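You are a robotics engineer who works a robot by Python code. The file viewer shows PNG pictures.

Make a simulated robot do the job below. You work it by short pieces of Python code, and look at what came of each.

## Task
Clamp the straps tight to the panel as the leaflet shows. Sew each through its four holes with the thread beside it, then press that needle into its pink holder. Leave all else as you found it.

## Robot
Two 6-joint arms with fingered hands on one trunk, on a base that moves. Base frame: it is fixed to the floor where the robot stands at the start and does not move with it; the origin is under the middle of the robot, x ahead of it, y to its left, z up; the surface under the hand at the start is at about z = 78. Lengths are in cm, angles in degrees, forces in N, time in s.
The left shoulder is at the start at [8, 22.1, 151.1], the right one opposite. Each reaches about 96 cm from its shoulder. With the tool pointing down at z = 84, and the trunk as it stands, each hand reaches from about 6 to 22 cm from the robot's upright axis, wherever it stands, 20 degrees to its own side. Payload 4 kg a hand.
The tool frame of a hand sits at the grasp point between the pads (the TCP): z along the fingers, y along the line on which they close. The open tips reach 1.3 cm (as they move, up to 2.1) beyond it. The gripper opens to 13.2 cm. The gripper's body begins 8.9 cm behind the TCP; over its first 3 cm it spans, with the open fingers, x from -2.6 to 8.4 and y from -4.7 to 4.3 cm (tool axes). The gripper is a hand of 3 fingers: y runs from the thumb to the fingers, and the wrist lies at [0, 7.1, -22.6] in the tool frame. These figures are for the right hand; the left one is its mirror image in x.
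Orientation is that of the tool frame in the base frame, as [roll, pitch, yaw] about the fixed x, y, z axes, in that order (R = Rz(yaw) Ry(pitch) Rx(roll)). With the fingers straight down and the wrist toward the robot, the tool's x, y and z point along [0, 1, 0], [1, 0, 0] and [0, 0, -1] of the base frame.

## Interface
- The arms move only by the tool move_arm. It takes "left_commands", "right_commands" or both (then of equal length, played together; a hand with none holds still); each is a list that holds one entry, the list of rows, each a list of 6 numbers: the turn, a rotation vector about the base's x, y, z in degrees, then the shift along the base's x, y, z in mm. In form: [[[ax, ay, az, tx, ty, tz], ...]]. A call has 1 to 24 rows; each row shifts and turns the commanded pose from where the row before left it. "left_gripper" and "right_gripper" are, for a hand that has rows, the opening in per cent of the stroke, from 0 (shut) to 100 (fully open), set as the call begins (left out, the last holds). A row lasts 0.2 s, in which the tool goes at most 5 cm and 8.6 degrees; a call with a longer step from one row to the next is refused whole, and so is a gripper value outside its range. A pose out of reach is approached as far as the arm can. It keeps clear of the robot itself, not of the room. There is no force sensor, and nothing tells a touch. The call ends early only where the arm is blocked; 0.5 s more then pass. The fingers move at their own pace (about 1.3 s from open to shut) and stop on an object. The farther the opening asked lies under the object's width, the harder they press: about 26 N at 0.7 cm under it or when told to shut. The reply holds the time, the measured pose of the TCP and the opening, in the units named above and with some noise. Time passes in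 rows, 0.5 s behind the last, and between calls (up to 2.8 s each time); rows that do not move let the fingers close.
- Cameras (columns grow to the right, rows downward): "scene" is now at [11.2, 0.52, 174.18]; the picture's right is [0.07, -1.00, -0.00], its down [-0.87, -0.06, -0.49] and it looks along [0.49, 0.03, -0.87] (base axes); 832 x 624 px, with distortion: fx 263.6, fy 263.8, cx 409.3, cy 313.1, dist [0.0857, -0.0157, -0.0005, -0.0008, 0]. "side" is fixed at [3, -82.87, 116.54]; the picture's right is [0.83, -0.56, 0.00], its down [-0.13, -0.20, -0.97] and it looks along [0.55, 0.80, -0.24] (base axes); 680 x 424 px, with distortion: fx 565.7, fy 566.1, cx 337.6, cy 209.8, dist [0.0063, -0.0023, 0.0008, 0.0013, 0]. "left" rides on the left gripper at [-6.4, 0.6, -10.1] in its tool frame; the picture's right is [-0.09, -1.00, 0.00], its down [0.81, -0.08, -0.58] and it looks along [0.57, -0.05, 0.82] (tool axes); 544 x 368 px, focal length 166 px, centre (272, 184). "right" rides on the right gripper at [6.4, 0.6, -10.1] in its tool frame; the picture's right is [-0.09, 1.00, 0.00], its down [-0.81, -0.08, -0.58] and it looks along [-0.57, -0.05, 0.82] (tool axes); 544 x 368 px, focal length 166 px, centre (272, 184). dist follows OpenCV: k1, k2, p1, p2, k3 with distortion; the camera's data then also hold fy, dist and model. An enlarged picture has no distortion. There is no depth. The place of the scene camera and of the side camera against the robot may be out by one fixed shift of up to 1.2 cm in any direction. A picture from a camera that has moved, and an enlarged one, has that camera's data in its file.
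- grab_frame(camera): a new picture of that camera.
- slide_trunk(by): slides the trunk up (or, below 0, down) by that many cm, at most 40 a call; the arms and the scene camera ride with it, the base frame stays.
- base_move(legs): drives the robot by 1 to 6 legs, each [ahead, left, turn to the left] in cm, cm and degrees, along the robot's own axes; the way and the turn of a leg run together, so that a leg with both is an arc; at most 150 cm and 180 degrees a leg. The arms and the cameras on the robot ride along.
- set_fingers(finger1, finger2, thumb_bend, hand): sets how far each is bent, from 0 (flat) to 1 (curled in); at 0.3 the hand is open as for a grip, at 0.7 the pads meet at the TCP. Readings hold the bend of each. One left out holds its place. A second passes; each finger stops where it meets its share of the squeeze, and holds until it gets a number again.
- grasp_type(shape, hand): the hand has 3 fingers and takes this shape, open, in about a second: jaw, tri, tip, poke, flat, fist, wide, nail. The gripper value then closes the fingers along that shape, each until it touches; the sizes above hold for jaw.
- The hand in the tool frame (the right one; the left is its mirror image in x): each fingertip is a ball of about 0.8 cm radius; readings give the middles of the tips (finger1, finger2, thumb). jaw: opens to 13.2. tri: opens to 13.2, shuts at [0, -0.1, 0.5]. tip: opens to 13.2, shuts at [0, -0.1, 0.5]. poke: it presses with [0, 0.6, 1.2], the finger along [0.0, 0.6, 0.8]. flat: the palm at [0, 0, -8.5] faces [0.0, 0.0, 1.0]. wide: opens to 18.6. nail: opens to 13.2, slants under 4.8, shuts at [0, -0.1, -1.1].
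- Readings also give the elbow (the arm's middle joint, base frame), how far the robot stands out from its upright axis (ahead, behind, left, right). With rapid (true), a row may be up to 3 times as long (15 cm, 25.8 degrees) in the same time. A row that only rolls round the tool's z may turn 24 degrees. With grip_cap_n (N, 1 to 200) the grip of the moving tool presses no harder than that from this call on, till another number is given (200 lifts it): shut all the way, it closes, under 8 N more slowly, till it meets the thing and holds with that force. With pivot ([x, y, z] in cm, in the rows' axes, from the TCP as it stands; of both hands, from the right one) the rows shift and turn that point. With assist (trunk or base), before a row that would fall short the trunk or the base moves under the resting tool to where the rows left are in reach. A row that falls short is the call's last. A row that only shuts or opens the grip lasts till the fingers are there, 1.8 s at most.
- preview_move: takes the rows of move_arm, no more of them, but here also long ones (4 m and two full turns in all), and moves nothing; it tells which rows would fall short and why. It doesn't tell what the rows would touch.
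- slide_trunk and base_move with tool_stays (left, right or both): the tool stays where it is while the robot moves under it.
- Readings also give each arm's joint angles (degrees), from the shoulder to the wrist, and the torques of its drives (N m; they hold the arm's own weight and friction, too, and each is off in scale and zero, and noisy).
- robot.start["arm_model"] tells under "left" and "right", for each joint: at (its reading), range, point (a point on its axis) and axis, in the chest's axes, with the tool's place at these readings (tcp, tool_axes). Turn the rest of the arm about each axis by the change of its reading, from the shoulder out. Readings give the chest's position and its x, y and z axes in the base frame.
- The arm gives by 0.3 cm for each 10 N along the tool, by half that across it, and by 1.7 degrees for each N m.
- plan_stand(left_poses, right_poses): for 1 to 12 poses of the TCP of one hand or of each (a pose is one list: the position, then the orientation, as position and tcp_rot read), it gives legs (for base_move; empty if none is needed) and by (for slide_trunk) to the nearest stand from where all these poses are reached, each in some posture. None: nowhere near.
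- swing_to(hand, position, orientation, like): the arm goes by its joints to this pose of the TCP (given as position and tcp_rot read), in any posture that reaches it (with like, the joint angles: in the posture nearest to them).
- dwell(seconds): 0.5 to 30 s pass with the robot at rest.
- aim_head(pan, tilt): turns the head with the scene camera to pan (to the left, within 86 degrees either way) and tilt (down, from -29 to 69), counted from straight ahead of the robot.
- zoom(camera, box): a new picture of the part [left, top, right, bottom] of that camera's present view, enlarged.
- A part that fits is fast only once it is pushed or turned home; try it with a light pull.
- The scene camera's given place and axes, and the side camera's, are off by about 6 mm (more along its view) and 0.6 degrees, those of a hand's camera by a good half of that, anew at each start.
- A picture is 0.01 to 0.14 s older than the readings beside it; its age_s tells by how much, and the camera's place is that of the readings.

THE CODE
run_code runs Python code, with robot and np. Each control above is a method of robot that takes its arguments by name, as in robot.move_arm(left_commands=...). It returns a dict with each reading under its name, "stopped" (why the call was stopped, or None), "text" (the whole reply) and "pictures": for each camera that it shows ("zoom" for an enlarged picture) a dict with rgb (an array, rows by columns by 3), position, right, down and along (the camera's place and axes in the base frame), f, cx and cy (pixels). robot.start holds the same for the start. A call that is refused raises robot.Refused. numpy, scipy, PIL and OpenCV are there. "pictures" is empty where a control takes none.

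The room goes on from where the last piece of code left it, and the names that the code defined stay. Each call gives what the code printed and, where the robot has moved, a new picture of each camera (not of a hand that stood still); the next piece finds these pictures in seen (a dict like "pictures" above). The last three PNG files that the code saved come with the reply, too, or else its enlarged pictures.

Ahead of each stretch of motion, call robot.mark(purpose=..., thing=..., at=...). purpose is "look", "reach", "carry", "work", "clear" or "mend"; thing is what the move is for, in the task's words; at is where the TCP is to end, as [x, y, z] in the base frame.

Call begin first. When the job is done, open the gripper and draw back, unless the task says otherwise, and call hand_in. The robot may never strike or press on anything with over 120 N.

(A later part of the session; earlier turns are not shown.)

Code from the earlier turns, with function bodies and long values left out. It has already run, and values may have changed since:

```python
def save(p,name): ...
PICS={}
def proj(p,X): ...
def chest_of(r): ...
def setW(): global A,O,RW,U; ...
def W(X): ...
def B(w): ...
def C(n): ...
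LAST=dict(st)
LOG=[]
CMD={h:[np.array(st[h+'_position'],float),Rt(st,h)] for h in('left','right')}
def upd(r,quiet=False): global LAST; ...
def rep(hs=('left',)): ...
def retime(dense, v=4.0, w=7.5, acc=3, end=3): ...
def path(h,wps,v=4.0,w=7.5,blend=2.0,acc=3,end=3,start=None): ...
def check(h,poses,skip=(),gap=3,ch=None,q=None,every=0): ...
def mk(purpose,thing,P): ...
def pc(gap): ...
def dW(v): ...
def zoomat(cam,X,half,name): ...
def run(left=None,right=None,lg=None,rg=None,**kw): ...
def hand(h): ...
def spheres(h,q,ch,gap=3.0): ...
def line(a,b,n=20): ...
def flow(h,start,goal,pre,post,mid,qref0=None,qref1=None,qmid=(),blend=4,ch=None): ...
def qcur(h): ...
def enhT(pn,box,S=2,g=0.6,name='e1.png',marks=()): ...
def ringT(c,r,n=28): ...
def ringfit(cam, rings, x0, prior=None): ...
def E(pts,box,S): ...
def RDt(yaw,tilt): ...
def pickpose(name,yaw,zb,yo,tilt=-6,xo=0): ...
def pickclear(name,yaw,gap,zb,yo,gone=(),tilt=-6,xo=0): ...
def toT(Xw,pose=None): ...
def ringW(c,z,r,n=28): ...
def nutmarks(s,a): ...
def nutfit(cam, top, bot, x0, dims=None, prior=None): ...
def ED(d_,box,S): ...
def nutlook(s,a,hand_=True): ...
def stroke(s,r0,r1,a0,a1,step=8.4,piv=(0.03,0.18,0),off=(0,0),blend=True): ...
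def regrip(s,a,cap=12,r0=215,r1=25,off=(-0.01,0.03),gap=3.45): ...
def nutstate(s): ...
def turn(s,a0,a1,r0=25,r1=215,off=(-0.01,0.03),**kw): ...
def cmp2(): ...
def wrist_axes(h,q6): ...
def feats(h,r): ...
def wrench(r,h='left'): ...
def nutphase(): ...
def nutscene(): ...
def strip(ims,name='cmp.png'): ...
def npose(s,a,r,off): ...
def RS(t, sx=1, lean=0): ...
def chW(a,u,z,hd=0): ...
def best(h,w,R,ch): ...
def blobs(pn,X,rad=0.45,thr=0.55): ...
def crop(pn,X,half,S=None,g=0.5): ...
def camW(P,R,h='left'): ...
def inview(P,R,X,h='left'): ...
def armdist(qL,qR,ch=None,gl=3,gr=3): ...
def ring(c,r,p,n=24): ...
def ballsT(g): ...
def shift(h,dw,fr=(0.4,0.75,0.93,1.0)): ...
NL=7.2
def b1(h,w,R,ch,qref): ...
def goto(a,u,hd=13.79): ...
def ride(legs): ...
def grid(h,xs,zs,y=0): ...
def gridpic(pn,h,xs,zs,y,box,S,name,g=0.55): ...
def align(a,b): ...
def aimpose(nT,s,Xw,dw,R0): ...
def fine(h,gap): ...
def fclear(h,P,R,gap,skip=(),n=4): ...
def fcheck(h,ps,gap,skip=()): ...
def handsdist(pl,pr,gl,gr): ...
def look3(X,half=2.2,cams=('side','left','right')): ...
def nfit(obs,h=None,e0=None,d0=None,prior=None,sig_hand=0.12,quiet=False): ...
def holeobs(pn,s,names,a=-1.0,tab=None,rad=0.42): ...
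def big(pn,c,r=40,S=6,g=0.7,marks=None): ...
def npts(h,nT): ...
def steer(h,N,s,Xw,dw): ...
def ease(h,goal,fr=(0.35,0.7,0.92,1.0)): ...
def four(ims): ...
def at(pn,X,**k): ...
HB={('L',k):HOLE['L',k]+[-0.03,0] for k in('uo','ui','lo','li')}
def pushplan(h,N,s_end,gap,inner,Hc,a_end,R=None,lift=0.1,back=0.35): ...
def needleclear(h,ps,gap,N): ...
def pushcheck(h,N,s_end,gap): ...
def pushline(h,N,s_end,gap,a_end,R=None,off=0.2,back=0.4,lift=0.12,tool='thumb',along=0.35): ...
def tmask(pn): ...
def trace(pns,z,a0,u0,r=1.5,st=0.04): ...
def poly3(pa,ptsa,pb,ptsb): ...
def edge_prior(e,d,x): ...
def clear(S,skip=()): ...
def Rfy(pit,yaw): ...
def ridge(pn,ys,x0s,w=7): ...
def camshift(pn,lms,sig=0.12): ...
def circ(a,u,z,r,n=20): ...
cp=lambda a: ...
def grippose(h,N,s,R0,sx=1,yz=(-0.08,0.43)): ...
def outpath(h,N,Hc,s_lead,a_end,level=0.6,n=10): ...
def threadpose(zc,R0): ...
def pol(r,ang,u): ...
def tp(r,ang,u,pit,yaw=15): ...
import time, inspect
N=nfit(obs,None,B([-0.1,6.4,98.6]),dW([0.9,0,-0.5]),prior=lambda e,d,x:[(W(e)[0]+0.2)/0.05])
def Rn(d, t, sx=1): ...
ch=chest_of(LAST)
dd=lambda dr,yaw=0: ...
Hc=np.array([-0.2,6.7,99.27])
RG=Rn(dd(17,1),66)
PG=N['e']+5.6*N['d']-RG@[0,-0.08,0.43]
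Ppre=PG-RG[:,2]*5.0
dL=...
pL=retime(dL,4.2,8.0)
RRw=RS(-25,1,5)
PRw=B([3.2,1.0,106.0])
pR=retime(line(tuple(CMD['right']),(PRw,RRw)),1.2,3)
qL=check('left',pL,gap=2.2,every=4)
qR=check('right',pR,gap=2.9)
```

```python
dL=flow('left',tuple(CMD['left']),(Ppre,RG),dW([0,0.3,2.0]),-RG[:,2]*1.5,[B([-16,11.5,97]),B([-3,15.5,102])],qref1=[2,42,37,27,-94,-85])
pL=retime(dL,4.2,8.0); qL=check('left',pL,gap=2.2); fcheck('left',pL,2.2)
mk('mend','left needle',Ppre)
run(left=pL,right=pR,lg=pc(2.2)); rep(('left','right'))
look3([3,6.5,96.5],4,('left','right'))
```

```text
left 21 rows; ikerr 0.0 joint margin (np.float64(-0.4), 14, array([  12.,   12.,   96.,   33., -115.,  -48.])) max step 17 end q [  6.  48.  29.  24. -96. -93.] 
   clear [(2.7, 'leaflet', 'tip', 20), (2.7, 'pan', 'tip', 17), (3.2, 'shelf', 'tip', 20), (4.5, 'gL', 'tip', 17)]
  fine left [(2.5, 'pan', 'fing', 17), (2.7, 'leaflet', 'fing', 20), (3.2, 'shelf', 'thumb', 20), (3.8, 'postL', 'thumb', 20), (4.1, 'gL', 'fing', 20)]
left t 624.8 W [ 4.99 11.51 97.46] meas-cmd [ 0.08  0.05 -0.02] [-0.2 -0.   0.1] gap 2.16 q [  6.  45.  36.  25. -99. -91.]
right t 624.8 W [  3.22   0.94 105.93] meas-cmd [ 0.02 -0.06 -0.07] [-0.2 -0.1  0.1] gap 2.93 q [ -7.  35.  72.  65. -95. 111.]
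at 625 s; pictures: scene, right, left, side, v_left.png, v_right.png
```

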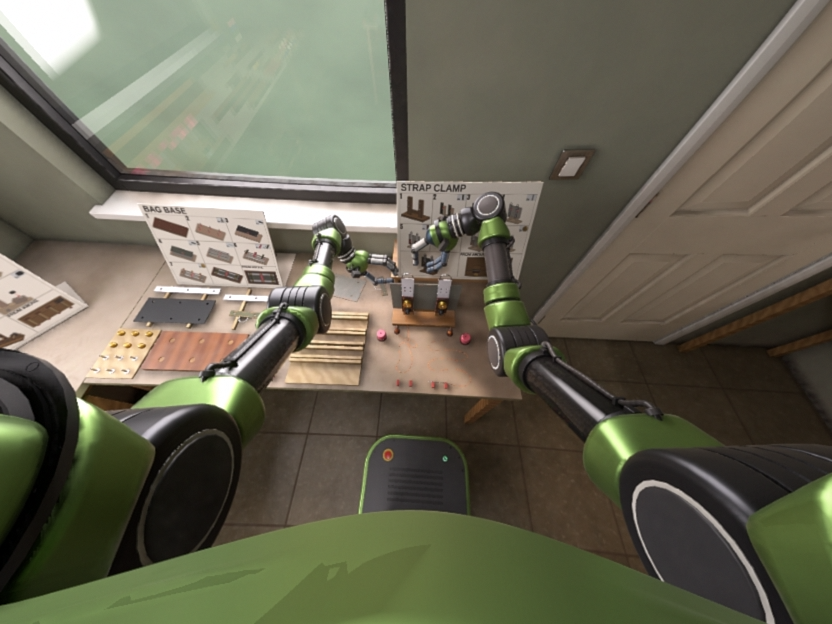

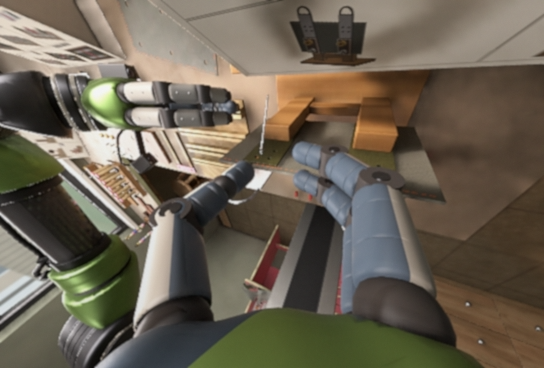

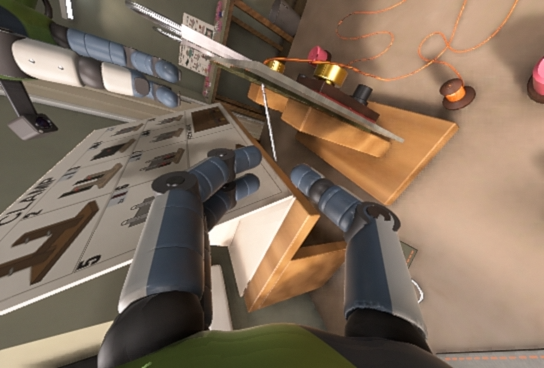

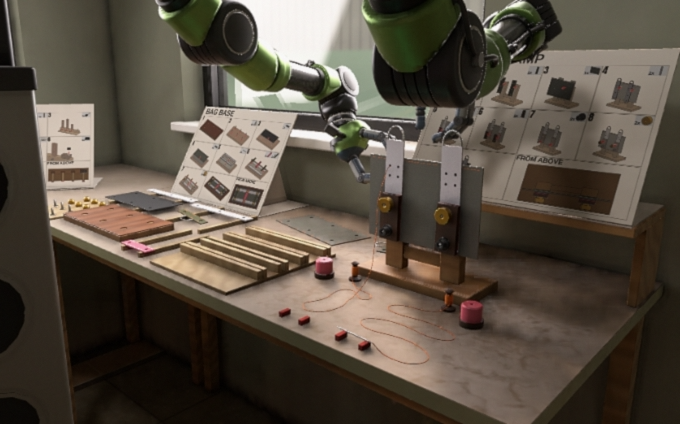

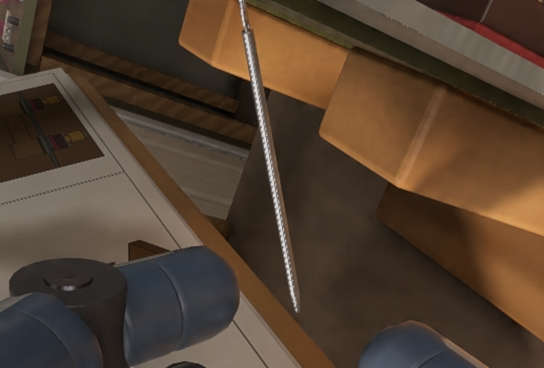

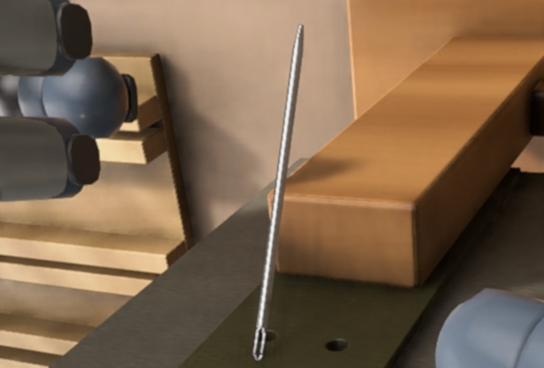

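```python
print([ (pn,proj(C(pn),N['e']+s*N['d']).round(1)) for pn in('v_left','v_right') for s in (0,0.78,7.2)])
four([at('v_left',N['e']+0.78*N['d']),at('v_left',N['e']+7.2*N['d']),at('v_right',N['e']+0.4*N['d']),at('v_right',N['e']+7.2*N['d'])])
```

```text
[('v_left', array([238.4, -14.2])), ('v_left', array([248.2,  31.7])), ('v_left', array([306.5, 305.7])), ('v_right', array([249.9, 359.7])), ('v_right', array([255.1, 325. ])), ('v_right', array([300. ,  26.5]))]
at 625 s; pictures: o1.png
```

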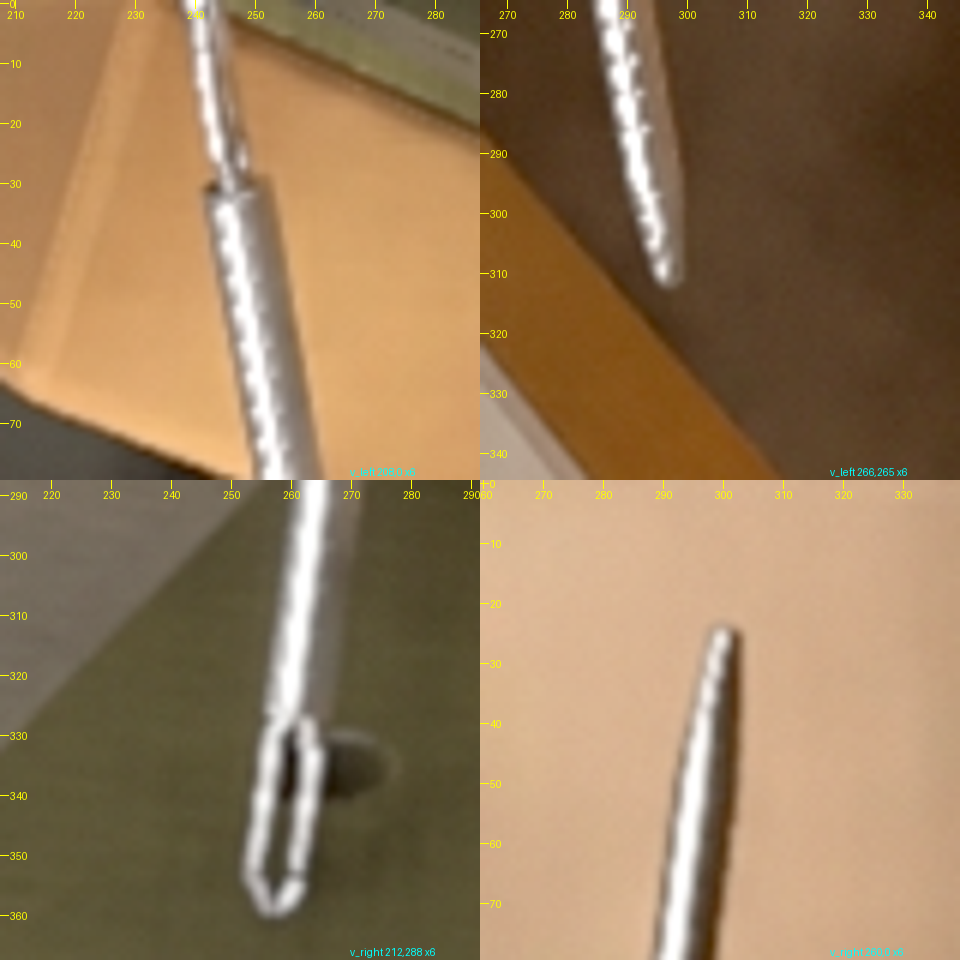

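```python
obs=[('v_right',np.r_[-0.2,HB['L','li']],(337,345),1.0),('v_right',np.r_[-0.2,HB['L','lo']],(267,335),1.5),
     ('v_right','eye',(257,360),1.5),('v_right','sh',(261,327),1.5),('v_right','tip',(300.5,24),1.0),('v_right','on',(294,70)),
     ('v_left','sh',(247,30),1.0),('v_left','tip',(297,312),1.0),('v_left','on',(258.5,75)),('v_left','on',(289.5,270))]
N=nfit(obs,'left',N['e'],N['d'])
dc=CMD['left'][0]-(hand('left')[0]+N['off']['left'])
# grip pose: needle point s=5.6 at tool (0,-0.08,0.43)
PG=N['e']+5.6*N['d']-RG@[0,-0.08,0.43]+dc
print(W(PG),RG.T@N['d'],RG.T@(PG-CMD['left'][0]))
pL=retime(line(tuple(CMD['left']),(PG,RG)),1.5,5); print(needleclear('left',pL,2.2,N)); fcheck('left',pL,2.2); check('left',pL,gap=2.2)
```

```text
eye [-0.27  6.48 98.49] tip [ 5.76  6.56 94.56] dir [0.838, 0.012, -0.546] 
  offs L [-0.   -0.12 -0.11] R [0.06 0.1  0.07] side [0. 0. 0.] scene [0. 0. 0.] 
  res [ 0.2 -0.2 -0.2  0.2 -0.1  0.7  0.2 -0.4 -0.5 -0.1 -0.1  1.7  0.2 -0.  -0.7 -2.1  0.4] sd [0.05 0.04 0.08 0.   0.  ]
   left tool frame: eye [-5.44  1.54  4.58] tip [ 1.48 -0.28  5.41] dir [0.961, -0.252, 0.116]
[ 4.43  6.98 95.82] [ 0.96 -0.25  0.12] [-0.05  0.22  4.79]
[(3.28, 'fing'), (2.59, 'fing'), (1.63, 'fing'), (0.84, 'fing'), (0.62, 'fing'), (0.65, 'fing')]
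  fine left [(0.9, 'postL', 'thumb', 5), (2.2, 'leaflet', 'thumb', 5), (2.6, 'shelf', 'thumb', 3), (3.1, 'gL', 'fing', 4), (3.2, 'pan', 'thumb', 4)]
left 6 rows; ikerr 0.0 joint margin (np.float64(18.5), 0, array([  6.,  47.,  31.,  25., -96., -92.])) max step 5 end q [  2.  46.  30.  26. -93. -90.] 
   clear [(0.9, 'postL', 'tip', 5), (2.3, 'leaflet', 'tip', 4), (2.5, 'shelf', 'tip', 3)]
at 625 s; pictures: none, as the robot has not moved
```

```python
PG=PG+RG[:,2]*0.04
pL=retime(line(tuple(CMD['left']),(PG,RG)),1.6,5)
mk('mend','left needle',PG)
run(left=pL)
# aligned end pose: needle along tool x about the eye
Pal=N['e']+5.6*RG[:,0]-RG@[0,-0.08,0.40]+dc
print(W(Pal))
run(left=[(PG,RG)],lg=0,grip_cap_n=3)
rep(); print(LAST['left_fingertips'])
look3([2.7,6.5,96.7],4.5,('left','right'))
```

```text
[ 5.09  6.98 97.23]
left t 628.8 W [ 4.45  6.87 95.68] meas-cmd [ 0.02 -0.07 -0.13] [-0.1  0.1  0.1] gap 0.05 q [  2.  44.  35.  26. -95. -88.]
[[-1.22, 1.14, 0.46], [1.19, 0.67, 0.47], [0.0, -0.69, 0.36]]
at 629 s; pictures: scene, left, side, v_left.png, v_right.png
```

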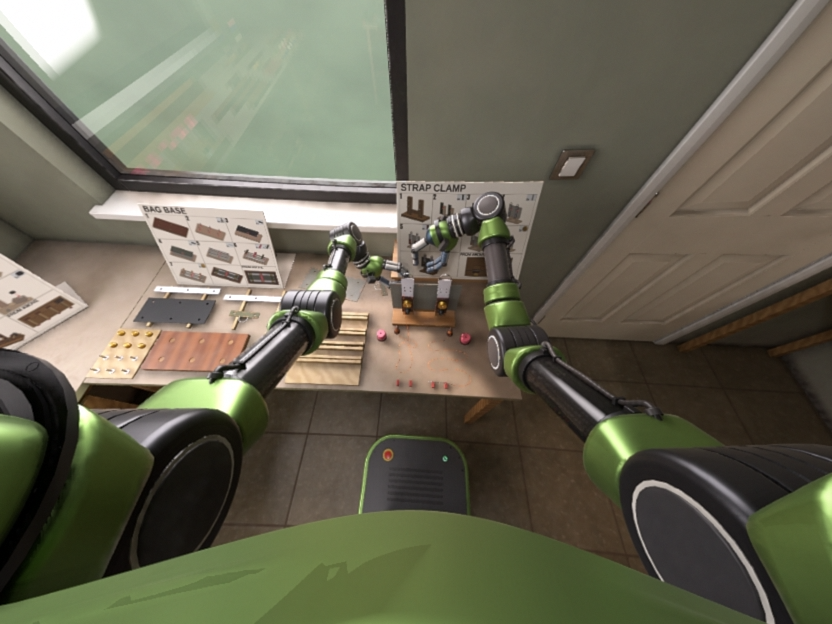

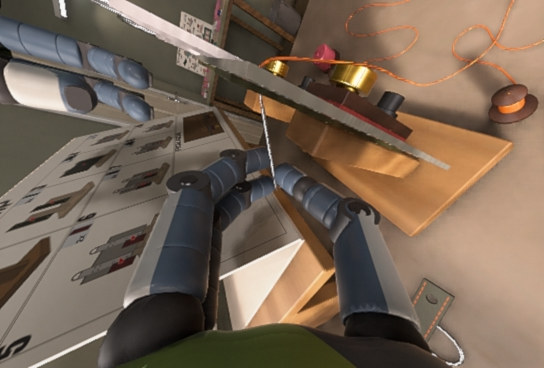

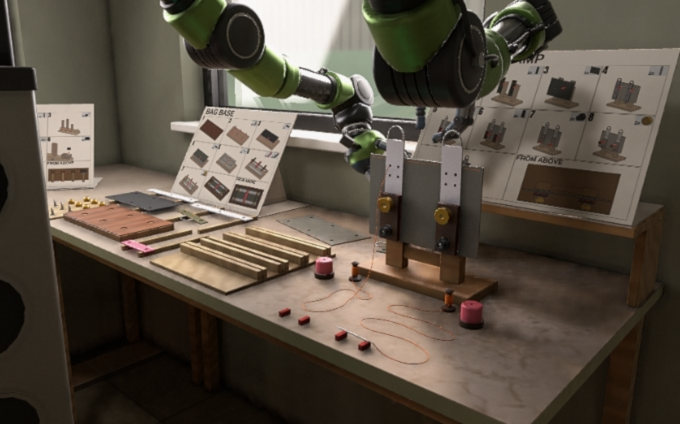

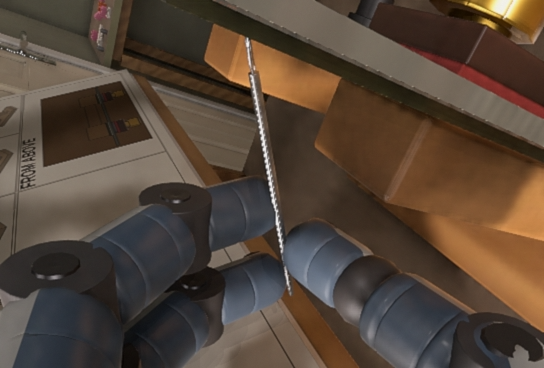

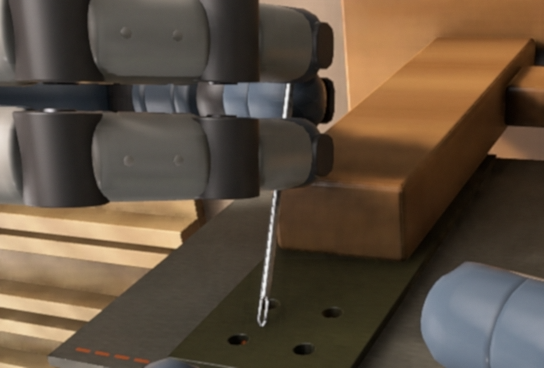

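```python
print([ (pn,proj(C(pn),N['e']+s*N['d']-N['off'][pn[2:]]).round(1)) for pn in('v_left','v_right') for s in (0,0.78,7.2)])
four([big('v_left',(254,70)),big('v_left',(288,275)),big('v_right',(255,320)),big('v_right',(288,100))])
```

```text
[('v_left', array([245.8,  27.4])), ('v_left', array([253.7,  69.4])), ('v_left', array([295.2, 292.4])), ('v_right', array([260.8, 326.7])), ('v_right', array([264.8, 295.9])), ('v_right', array([299.2,  26.2]))]
at 629 s; pictures: o1.png
```

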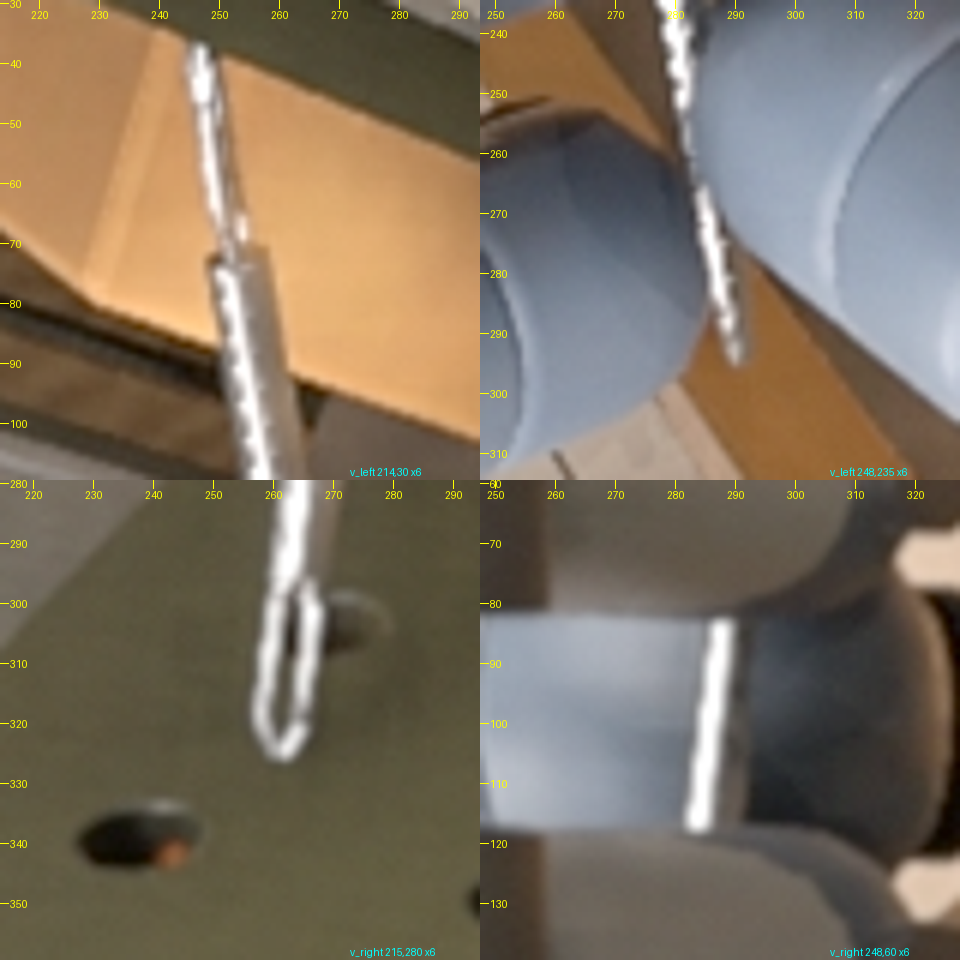

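```python
obs=[('v_right',np.r_[-0.2,HB['L','li']],(331.5,313),1.0),('v_right',np.r_[-0.2,HB['L','uo']],(238,338.5),1.0),('v_right',np.r_[-0.2,HB['L','ui']],(303,349.5),1.0),
     ('v_right','eye',(261.5,326),1.5),('v_right','sh',(264.5,296),1.5),('v_right','on',(287,100)),
     ('v_left','sh',(253,71),1.0),('v_left','tip',(290.5,295),1.0),('v_left','on',(259.5,105))]
N=nfit(obs,'left',N['e'],N['d']); NT=dict(N)
g1=steer('left',N,0,[0.0,6.62,99.0],RW.T@dd(24))
g2=steer('left',N,0,[0.7,6.7,99.3],RW.T@dd(8,5))
pL=path('left',[g1,g2],v=1.0,w=4,blend=0.5); check('left',pL,gap=0.2); fcheck('left',pL,0.2); print(len(pL),handsdist(g2,tuple(CMD['right']),0.2,2.9))
mk('mend','left needle',g2[0])
run(left=pL,lg=0,grip_cap_n=6); rep(); print(LAST['left_fingertips'])
look3([2.7,6.5,98.7],4.5,('left','right'))
zoomat('right',B([0.2,6.7,99.2]),1.5,'v_r2')
```

```text
eye [-0.24  6.44 98.49] tip [ 5.88  6.57 94.71] dir [0.851, 0.018, -0.525] 
  offs L [-0.   -0.07 -0.05] R [0.06 0.09 0.05] side [0. 0. 0.] scene [0. 0. 0.] 
  res [ 0.4 -0.2 -0.3  0.6 -0.1 -0.4 -0.   0.4  0.3 -0.3  0.3  0.4  0.1  0.  -0.4 -0.5] sd [0.07 0.05 0.09 0.01 0.01]
   left tool frame: eye [-5.35  1.45 -0.27] tip [ 1.61 -0.22  0.45] dir [0.968, -0.232, 0.1]
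left 9 rows; ikerr 0.0 joint margin (np.float64(21.1), 1, array([  2.,  43.,  37.,  26., -94., -90.])) max step 6 end q [  2.  29.  66.  24. -88. -88.] 
   clear [(1.2, 'postL', 'tip', 0), (1.9, 'leaflet', 'finger', 4), (2.1, 'shelf', 'finger', 2), (3.8, 'gL', 'tip', 6)]
  fine left [(1.3, 'postL', 'thumb', 0), (1.9, 'leaflet', 'thumb', 4), (2.3, 'shelf', 'thumb', 2), (2.9, 'gL', 'fing', 0), (3.1, 'pan', 'fing', 0)]
9 (np.float64(4.7), 'fing', 'thumb')
left t 631.7 W [ 6.02  7.53 98.78] meas-cmd [-0.09 -0.06  0.02] [ 0.  -0.1  0.1] gap 0.0 q [  2.  28.  68.  24. -89. -88.]
[[-1.13, 0.52, 0.36], [1.2, 0.38, 0.43], [0.0, -0.46, 0.29]]
at 633 s; pictures: scene, left, side, v_left.png, v_right.png, v_r2.png
```

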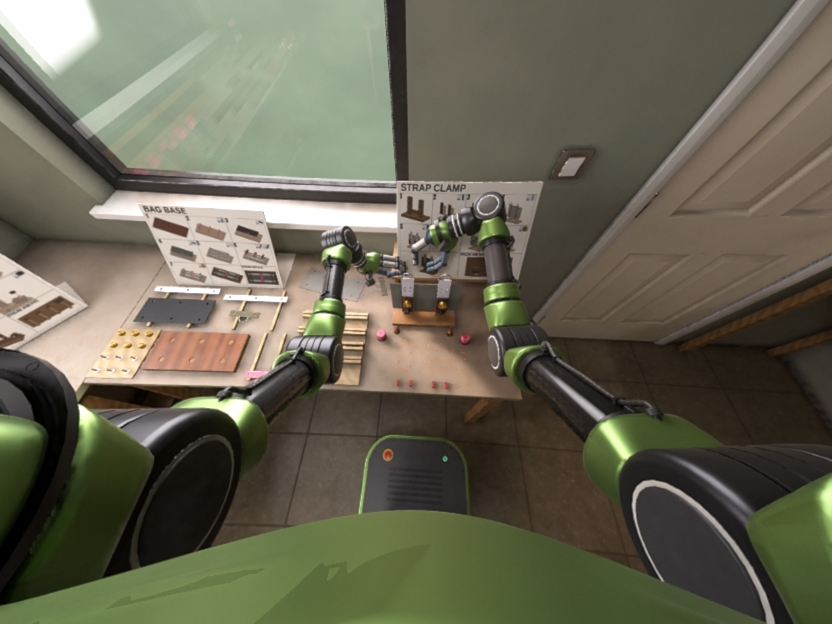

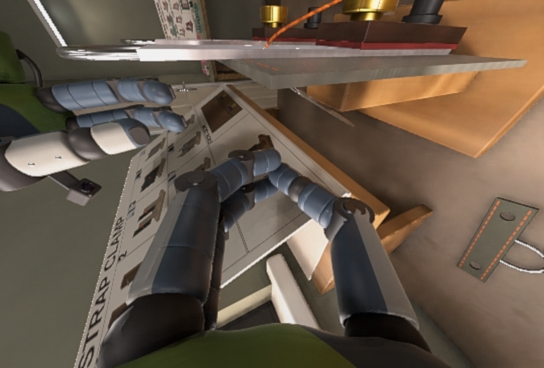

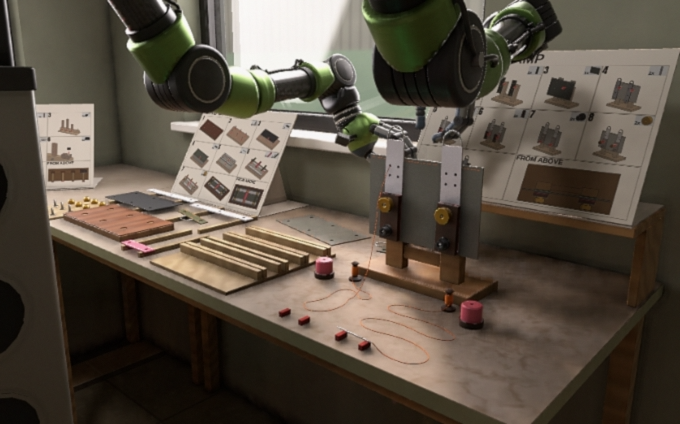

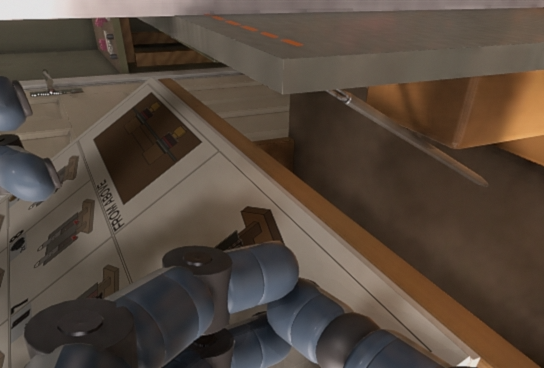

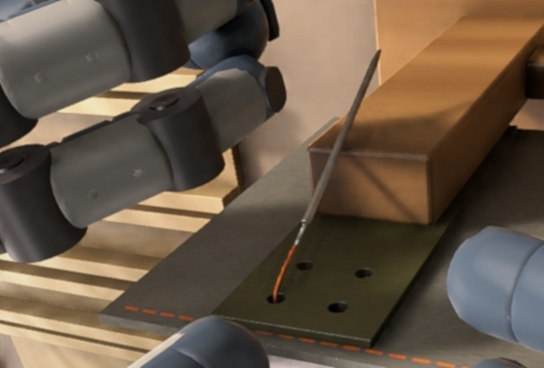

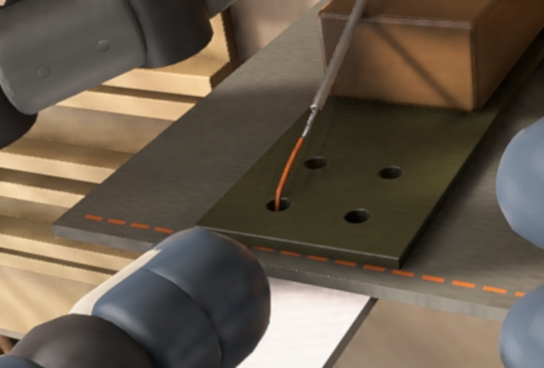

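```python
print(len(LOG),type(LOG[-1]))
for r in LOG:
    if r['t']>455:
        s=''
        for h in('left','right'):
            f=np.array(r[h+'_fingertips']); s+=f" | {h[0]} {r[h+'_shape']} g{r[h+'_finger_gap']:.2f} y {f[0,1]:.2f} {f[1,1]:.2f} {f[2,1]:.2f} D {f[:2,1].mean()-f[2,1]:.2f} W{W(r[h+'_position']).round(1)}" if r[h+'_finger_gap']<0.6 else ' | '+h[0]+' open'
        print(r['t'],s)
nl=[(r['t'],h,r[h+'_finger_gap'],r[h+'_fingertips'],r[h+'_bend']) for r in LOG for h in('left','right') if r.get(h+'_shape')=='nail']
print(len(nl)); 
for x in sorted(nl,key=lambda x:x[2])[:6]: print(x)
```

```text
214 <class 'dict'>
457.2  | l open | r open
458.4  | l open | r open
462.6  | l open | r open
466.0  | l open | r open
467.0  | l open | r open
468.2  | l jaw g0.01 y 0.79 0.62 -0.90 D 1.60 W[-26.9   6.9  79.7] | r open
469.8  | l jaw g0.01 y 0.59 0.61 -0.90 D 1.50 W[-26.9   6.9  82.5] | r open
471.9  | l jaw g0.01 y 0.59 0.61 -0.90 D 1.50 W[-26.9   6.8  94.6] | r open
474.0  | l jaw g0.01 y 0.59 0.61 -0.90 D 1.50 W[-18.   10.3  94.7] | r open
477.4  | l jaw g0.01 y 0.59 0.61 -0.90 D 1.50 W[-6.4  7.2 99.6] | r open
478.6  | l jaw g0.01 y 0.59 0.61 -0.90 D 1.50 W[-5.8  7.1 99.6] | r open
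480.2  | l jaw g0.01 y 0.45 0.42 -0.70 D 1.14 W[-4.5  7.2 99.8] | r open
481.3  | l jaw g0.01 y 0.45 0.42 -0.59 D 1.02 W[-3.4  7.3 99.7] | r open
482.5  | l open | r open
485.2  | l open | r open
487.2  | l open | r open
493.6  | l open | r open
496.2  | l open | r open
528.1  | l open | r open
537.0  | l open | r open
538.8  | l open | r open
548.9  | l jaw g0.00 y 0.53 0.57 -0.21 D 0.76 W[-4.2  7.6 89.7] | r open
550.9  | l jaw g0.00 y 0.53 0.57 -0.21 D 0.76 W[-8.3  8.1 90.3] | r open
559.2  | l jaw g0.00 y 0.53 0.57 -0.21 D 0.76 W[-8.3  8.1 90.3] | r open
570.0  | l jaw g0.00 y 0.53 0.57 -0.21 D 0.76 W[-8.3  8.1 90.3] | r jaw g0.00 y 0.55 0.67 -0.93 D 1.54 W[ 3.   6.6 99. ]
575.9  | l open | r jaw g0.00 y 0.29 0.21 -0.64 D 0.89 W[  9.  -18.1 122.1]
591.0  | l open | r open
600.7  | l open | r open
602.0  | l jaw g0.01 y 0.38 0.53 -0.50 D 0.96 W[-3.2  9.8 84. ] | r open
605.3  | l jaw g0.01 y 0.31 0.44 -0.23 D 0.60 W[-24.4   7.3  87.5] | r open
608.0  | l jaw g0.01 y 0.40 0.59 -0.46 D 0.96 W[-28.7   7.1  86.4] | r open
624.8  | l open | r open
627.3  | l open | r open
628.8  | l jaw g0.05 y 1.14 0.67 -0.69 D 1.59 W[ 4.4  6.9 95.7] | r open
631.7  | l jaw g0.00 y 0.52 0.38 -0.46 D 0.91 W[ 6.   7.5 98.8] | r open
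7
(189.3, 'left', 0.01, [[-1.24, 0.47, -1.09], [1.15, 0.57, -1.05], [0.03, -0.3, -1.32]], [0.76, 0.76, 0.62])
(187.3, 'left', 2.08, [[-1.14, 1.93, -1.04], [1.22, 1.88, -1.09], [-0.01, -1.93, -1.17]], [0.69, 0.69, 0.49])
(185.3, 'left', 3.69, [[-1.26, 2.75, -1.08], [1.16, 2.75, -1.09], [0.07, -2.6, -1.35]], [0.63, 0.63, 0.48])
(179.3, 'left', 4.84, [[-1.16, 3.11, -1.1], [1.27, 3.24, -1.07], [0.02, -3.35, -1.12]], [0.59, 0.59, 0.48])
(182.6, 'left', 4.84, [[-1.16, 3.11, -1.1], [1.27, 3.24, -1.07], [0.02, -3.35, -1.12]], [0.59, 0.59, 0.48])
(184.2, 'left', 4.84, [[-1.16, 3.11, -1.1], [1.27, 3.24, -1.07], [0.02, -3.35, -1.12]], [0.59, 0.59, 0.48])
at 633 s; pictures: none, as the robot has not moved
```

```python
mk('look','right hand nails',CMD['right'][0])
r=robot.grasp_type(shape='nail',hand='right'); upd(r)
run(right=[tuple(CMD['right'])],rg=0,grip_cap_n=3); rep(('right',)); print(LAST['right_fingertips'],LAST['right_bend'])
P,R=hand('right'); X=P+R@[0,0,-1.0]
for c in ('side','left','right','scene'): zoomat(c,X,2.5,'n_'+c)
save(PICS['n_side'],'n_side.png'); save(PICS['n_left'],'n_left.png'); save(PICS['n_right'],'n_right.png')
```

```text
right t 638.9 W [  3.23   0.94 105.92] meas-cmd [ 0.03 -0.06 -0.08] [-0.2 -0.1  0.1] gap 0.02 q [ -7.  35.  72.  65. -95. 111.]
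[[1.19, 0.41, -1.07], [-1.18, 0.62, -1.12], [-0.02, -0.52, -1.16]] [0.76, 0.75, 0.61]
at 640 s; pictures: scene, right, side, n_side.png, n_left.png, n_right.png
```

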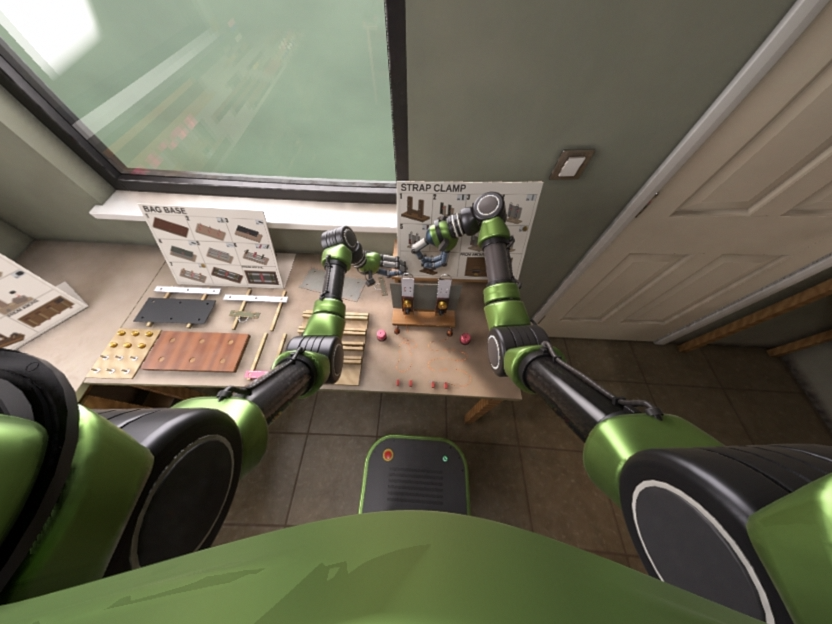

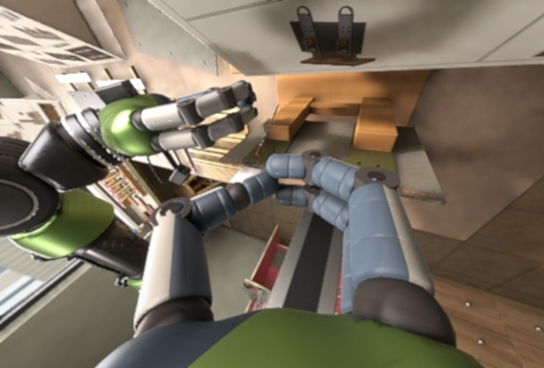

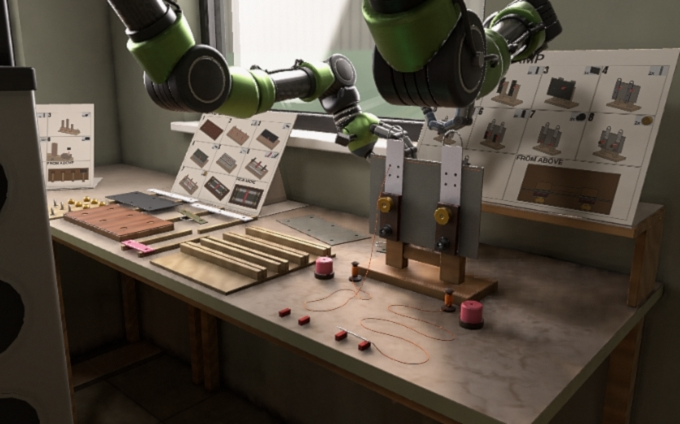

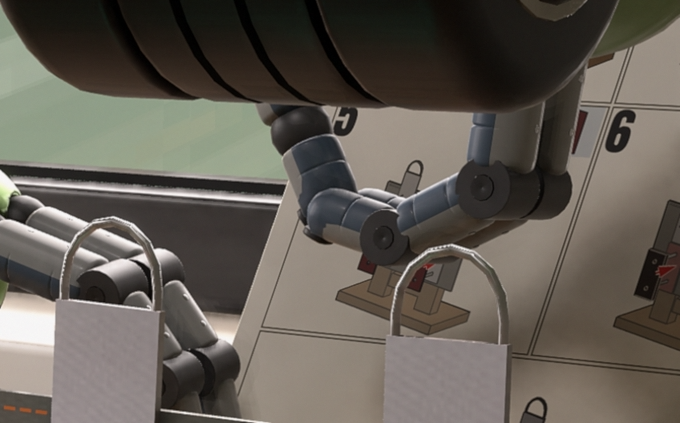

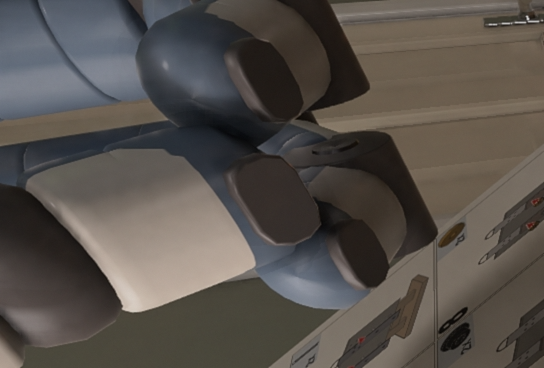

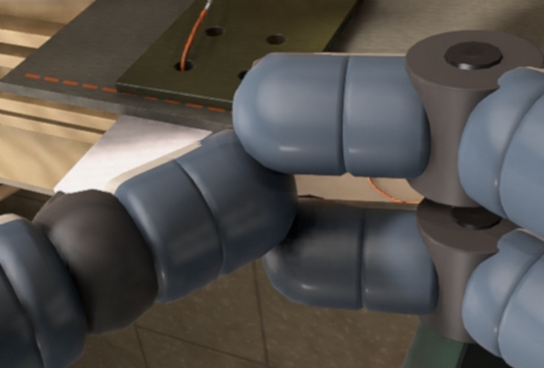

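```python
P,R=hand('right'); tips=np.array(LAST['right_fingertips'])
zoomat('side',P+R@[0,0.3,-0.9],1.0,'n_side')
for pn in('n_side','n_left'):
    print(pn,[proj(C(pn),P+R@t).round() for t in tips],'view dir in tool',(R.T@(P-C(pn)['position'])/np.linalg.norm(P-C(pn)['position'])).round(2),'px/cm',C(pn)['f']/((P-C(pn)['position'])@C(pn)['along']))
    c=C(pn); X0=P+R@tips[1]; print('  axes px',[(proj(c,X0+R[:,k])-proj(c,X0)).round(1) for k in range(3)])
big('n_side',proj(C('n_side'),P+R@tips[1]),80,6).save('o1.png')
```

```text
n_side [array([366., 209.]), array([331., 210.]), array([323., 191.])] view dir in tool [ 0.86 -0.44  0.24] px/cm 33.809098235093465
  axes px [array([17.4,  0.2]), array([26.1, 16.7]), array([-15.1,  30.4])]
n_left [array([332., 253.]), array([238.,  79.]), array([236., 199.])] view dir in tool [ 0.26  0.78 -0.58] px/cm 73.03526454661692
  axes px [array([44.8, 76.2]), array([ 43.9, -21. ]), array([72.6, -5.3])]
at 643 s; pictures: n_side.png, o1.png
```

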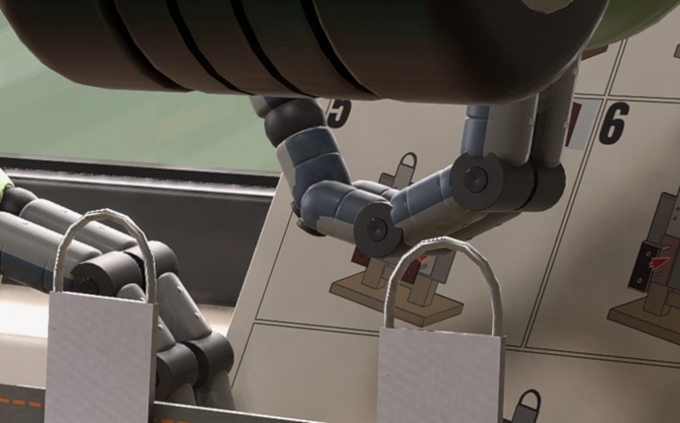

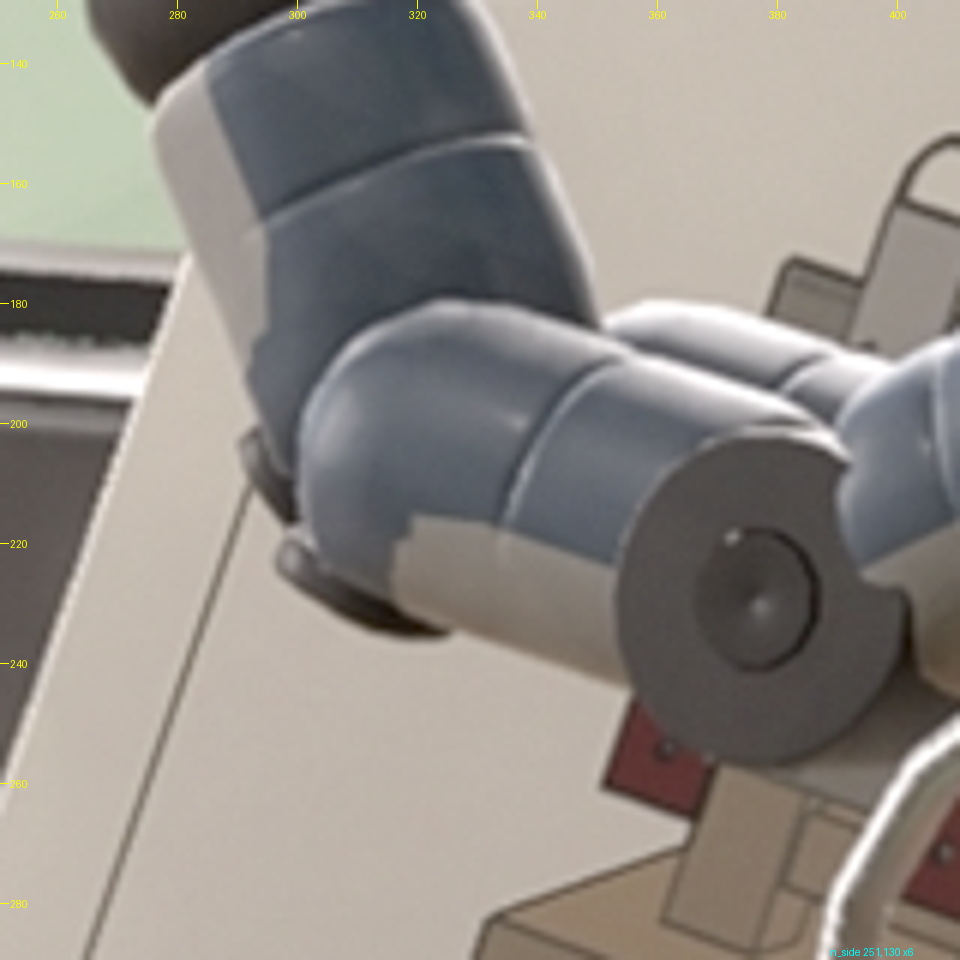

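```python
RP=Rfy(8,18); Pp=B([-8.8,8.4,90.2])
dL=flow('left',tuple(CMD['left']),(Pp,RP),-CMD['left'][1][:,2]*4.0,-RP[:,2]*2.5,[B([1,17,101]),B([-8,16.5,97])],qref1=[-10,-20,110,50,-60,20])
pL=retime(dL,4.2,8.0); qL=check('left',pL,gap=2.4,every=3); fcheck('left',pL,2.4)
RRw=RS(-15,1,8); PRw=B([3.6,5.6,102.8])
pR=[tuple(CMD['right'])]*7+retime(line(tuple(CMD['right']),(PRw,RRw)),1.2,3); check('right',pR,gap=2.9); fcheck('right',pR,2.9)
print(len(pL),len(pR),min(handsdist(pL[i],pR[min(i,len(pR)-1)],2.4,2.9) for i in range(len(pL))))
```

```text
0 [ 5.9  8.8 99.3] [  4.  29.  67.  24. -90. -89.] [(2.1, 'leaflet', 'tip'), (3.1, 'shelf', 'tip')]
   3 [  3.7  14.5 101.2] [ 13.  24.  74.  36. -94. -84.] [(4.1, 'pan', 'tip'), (5.3, 'leaflet', 'tip')]
   6 [ -0.8  16.7 100.1] [ 19.  13.  80.  49. -94. -71.] [(5.2, 'pan', 'tip'), (7.2, 'sL', 'tip')]
   9 [-5.4 16.6 98.1] [ 21.   1.  85.  61. -92. -57.] [(6.5, 'pan', 'tip'), (7.8, 'redL', 'tip')]
   12 [-8.9 14.8 95.6] [ 20.  -9.  88.  72. -85. -42.] [(7.5, 'nutL', 'tip'), (8.1, 'pan', 'tip')]
   15 [-10.9  11.8  92.8] [ 11. -15.  88.  84. -73. -26.] [(7.3, 'nutL', 'tip'), (7.5, 'rack', 'box')]
   18 [-10.1   8.8  90.4] [  0. -16.  86.  95. -58. -15.] [(5.4, 'nutL', 'tip'), (6.0, 'capL', 'tip')]
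left 20 rows; ikerr 0.0 joint margin (np.float64(20.3), 5, array([ 17.,  16.,  78.,  45., -95., -76.])) max step 6 end q [ -1. -14.  84.  96. -57. -15.] 
   clear [(2.1, 'leaflet', 'tip', 0), (3.1, 'shelf', 'tip', 0), (3.9, 'pan', 'tip', 1), (3.9, 'sL', 'finger', 0)]
  fine left [(2.0, 'leaflet', 'thumb', 0), (3.4, 'shelf', 'thumb', 0), (3.8, 'sL', 'hub', 0), (3.9, 'gL', 'hub', 0), (3.9, 'pan', 'hub', 0)]
right 14 rows; ikerr 0.0 joint margin (np.float64(20.5), 0, array([ -7.,  36.,  70.,  65., -94., 110.])) max step 2 end q [-14.  41.  59.  55. -91. 111.] 
   clear [(1.8, 'sR', 'finger', 0), (2.1, 'gL', 'tip', 13), (2.1, 'pan', 'tip', 12), (2.1, 'sL', 'tip', 12)]
  fine right [(1.6, 'sR', 'hub', 0), (2.1, 'gL', 'fing', 13), (2.1, 'pan', 'fing', 12), (2.1, 'sL', 'fing', 12), (4.2, 'gR', 'hub', 8)]
20 14 (np.float64(4.3), 'hub', 'thumb')
at 643 s; pictures: none, as the robot has not moved
```

```python
mk('mend','left thread',Pp)
r=robot.grasp_type(shape='jaw',hand='right'); upd(r)
run(left=pL,right=pR,lg=pc(2.4),rg=pc(2.9)); rep(('left','right'))
look3([-3.5,7.2,92],7,('side','left')); zoomat('right',B([1.8,6.5,96]),4.5,'v_right')
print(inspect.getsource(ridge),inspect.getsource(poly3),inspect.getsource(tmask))
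```

```text
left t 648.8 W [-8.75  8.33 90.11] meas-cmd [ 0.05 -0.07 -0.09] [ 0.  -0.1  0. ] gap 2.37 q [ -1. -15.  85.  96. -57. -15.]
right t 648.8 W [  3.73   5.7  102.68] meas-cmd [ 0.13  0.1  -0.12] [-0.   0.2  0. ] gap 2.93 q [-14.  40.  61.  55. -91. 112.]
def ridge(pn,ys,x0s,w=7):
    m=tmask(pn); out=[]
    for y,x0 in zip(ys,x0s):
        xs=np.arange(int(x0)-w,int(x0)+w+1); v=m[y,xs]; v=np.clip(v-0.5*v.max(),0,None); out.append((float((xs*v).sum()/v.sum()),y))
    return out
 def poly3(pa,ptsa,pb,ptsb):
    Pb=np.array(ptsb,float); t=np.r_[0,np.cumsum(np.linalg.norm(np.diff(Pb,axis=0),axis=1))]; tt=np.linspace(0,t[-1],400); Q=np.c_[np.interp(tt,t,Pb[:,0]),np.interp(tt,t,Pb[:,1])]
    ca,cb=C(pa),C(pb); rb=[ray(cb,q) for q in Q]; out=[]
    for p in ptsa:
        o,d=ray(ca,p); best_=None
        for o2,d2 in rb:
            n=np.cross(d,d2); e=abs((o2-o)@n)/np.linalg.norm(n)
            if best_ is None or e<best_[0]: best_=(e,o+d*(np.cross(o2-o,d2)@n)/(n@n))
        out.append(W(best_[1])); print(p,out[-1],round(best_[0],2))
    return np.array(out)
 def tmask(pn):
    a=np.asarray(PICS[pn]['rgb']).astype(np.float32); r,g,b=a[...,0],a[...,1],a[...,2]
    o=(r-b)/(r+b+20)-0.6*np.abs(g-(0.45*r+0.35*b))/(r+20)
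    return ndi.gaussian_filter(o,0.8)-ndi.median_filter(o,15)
at 650 s; pictures: scene, right, left, side, v_side.png, v_left.png, v_right.png
```

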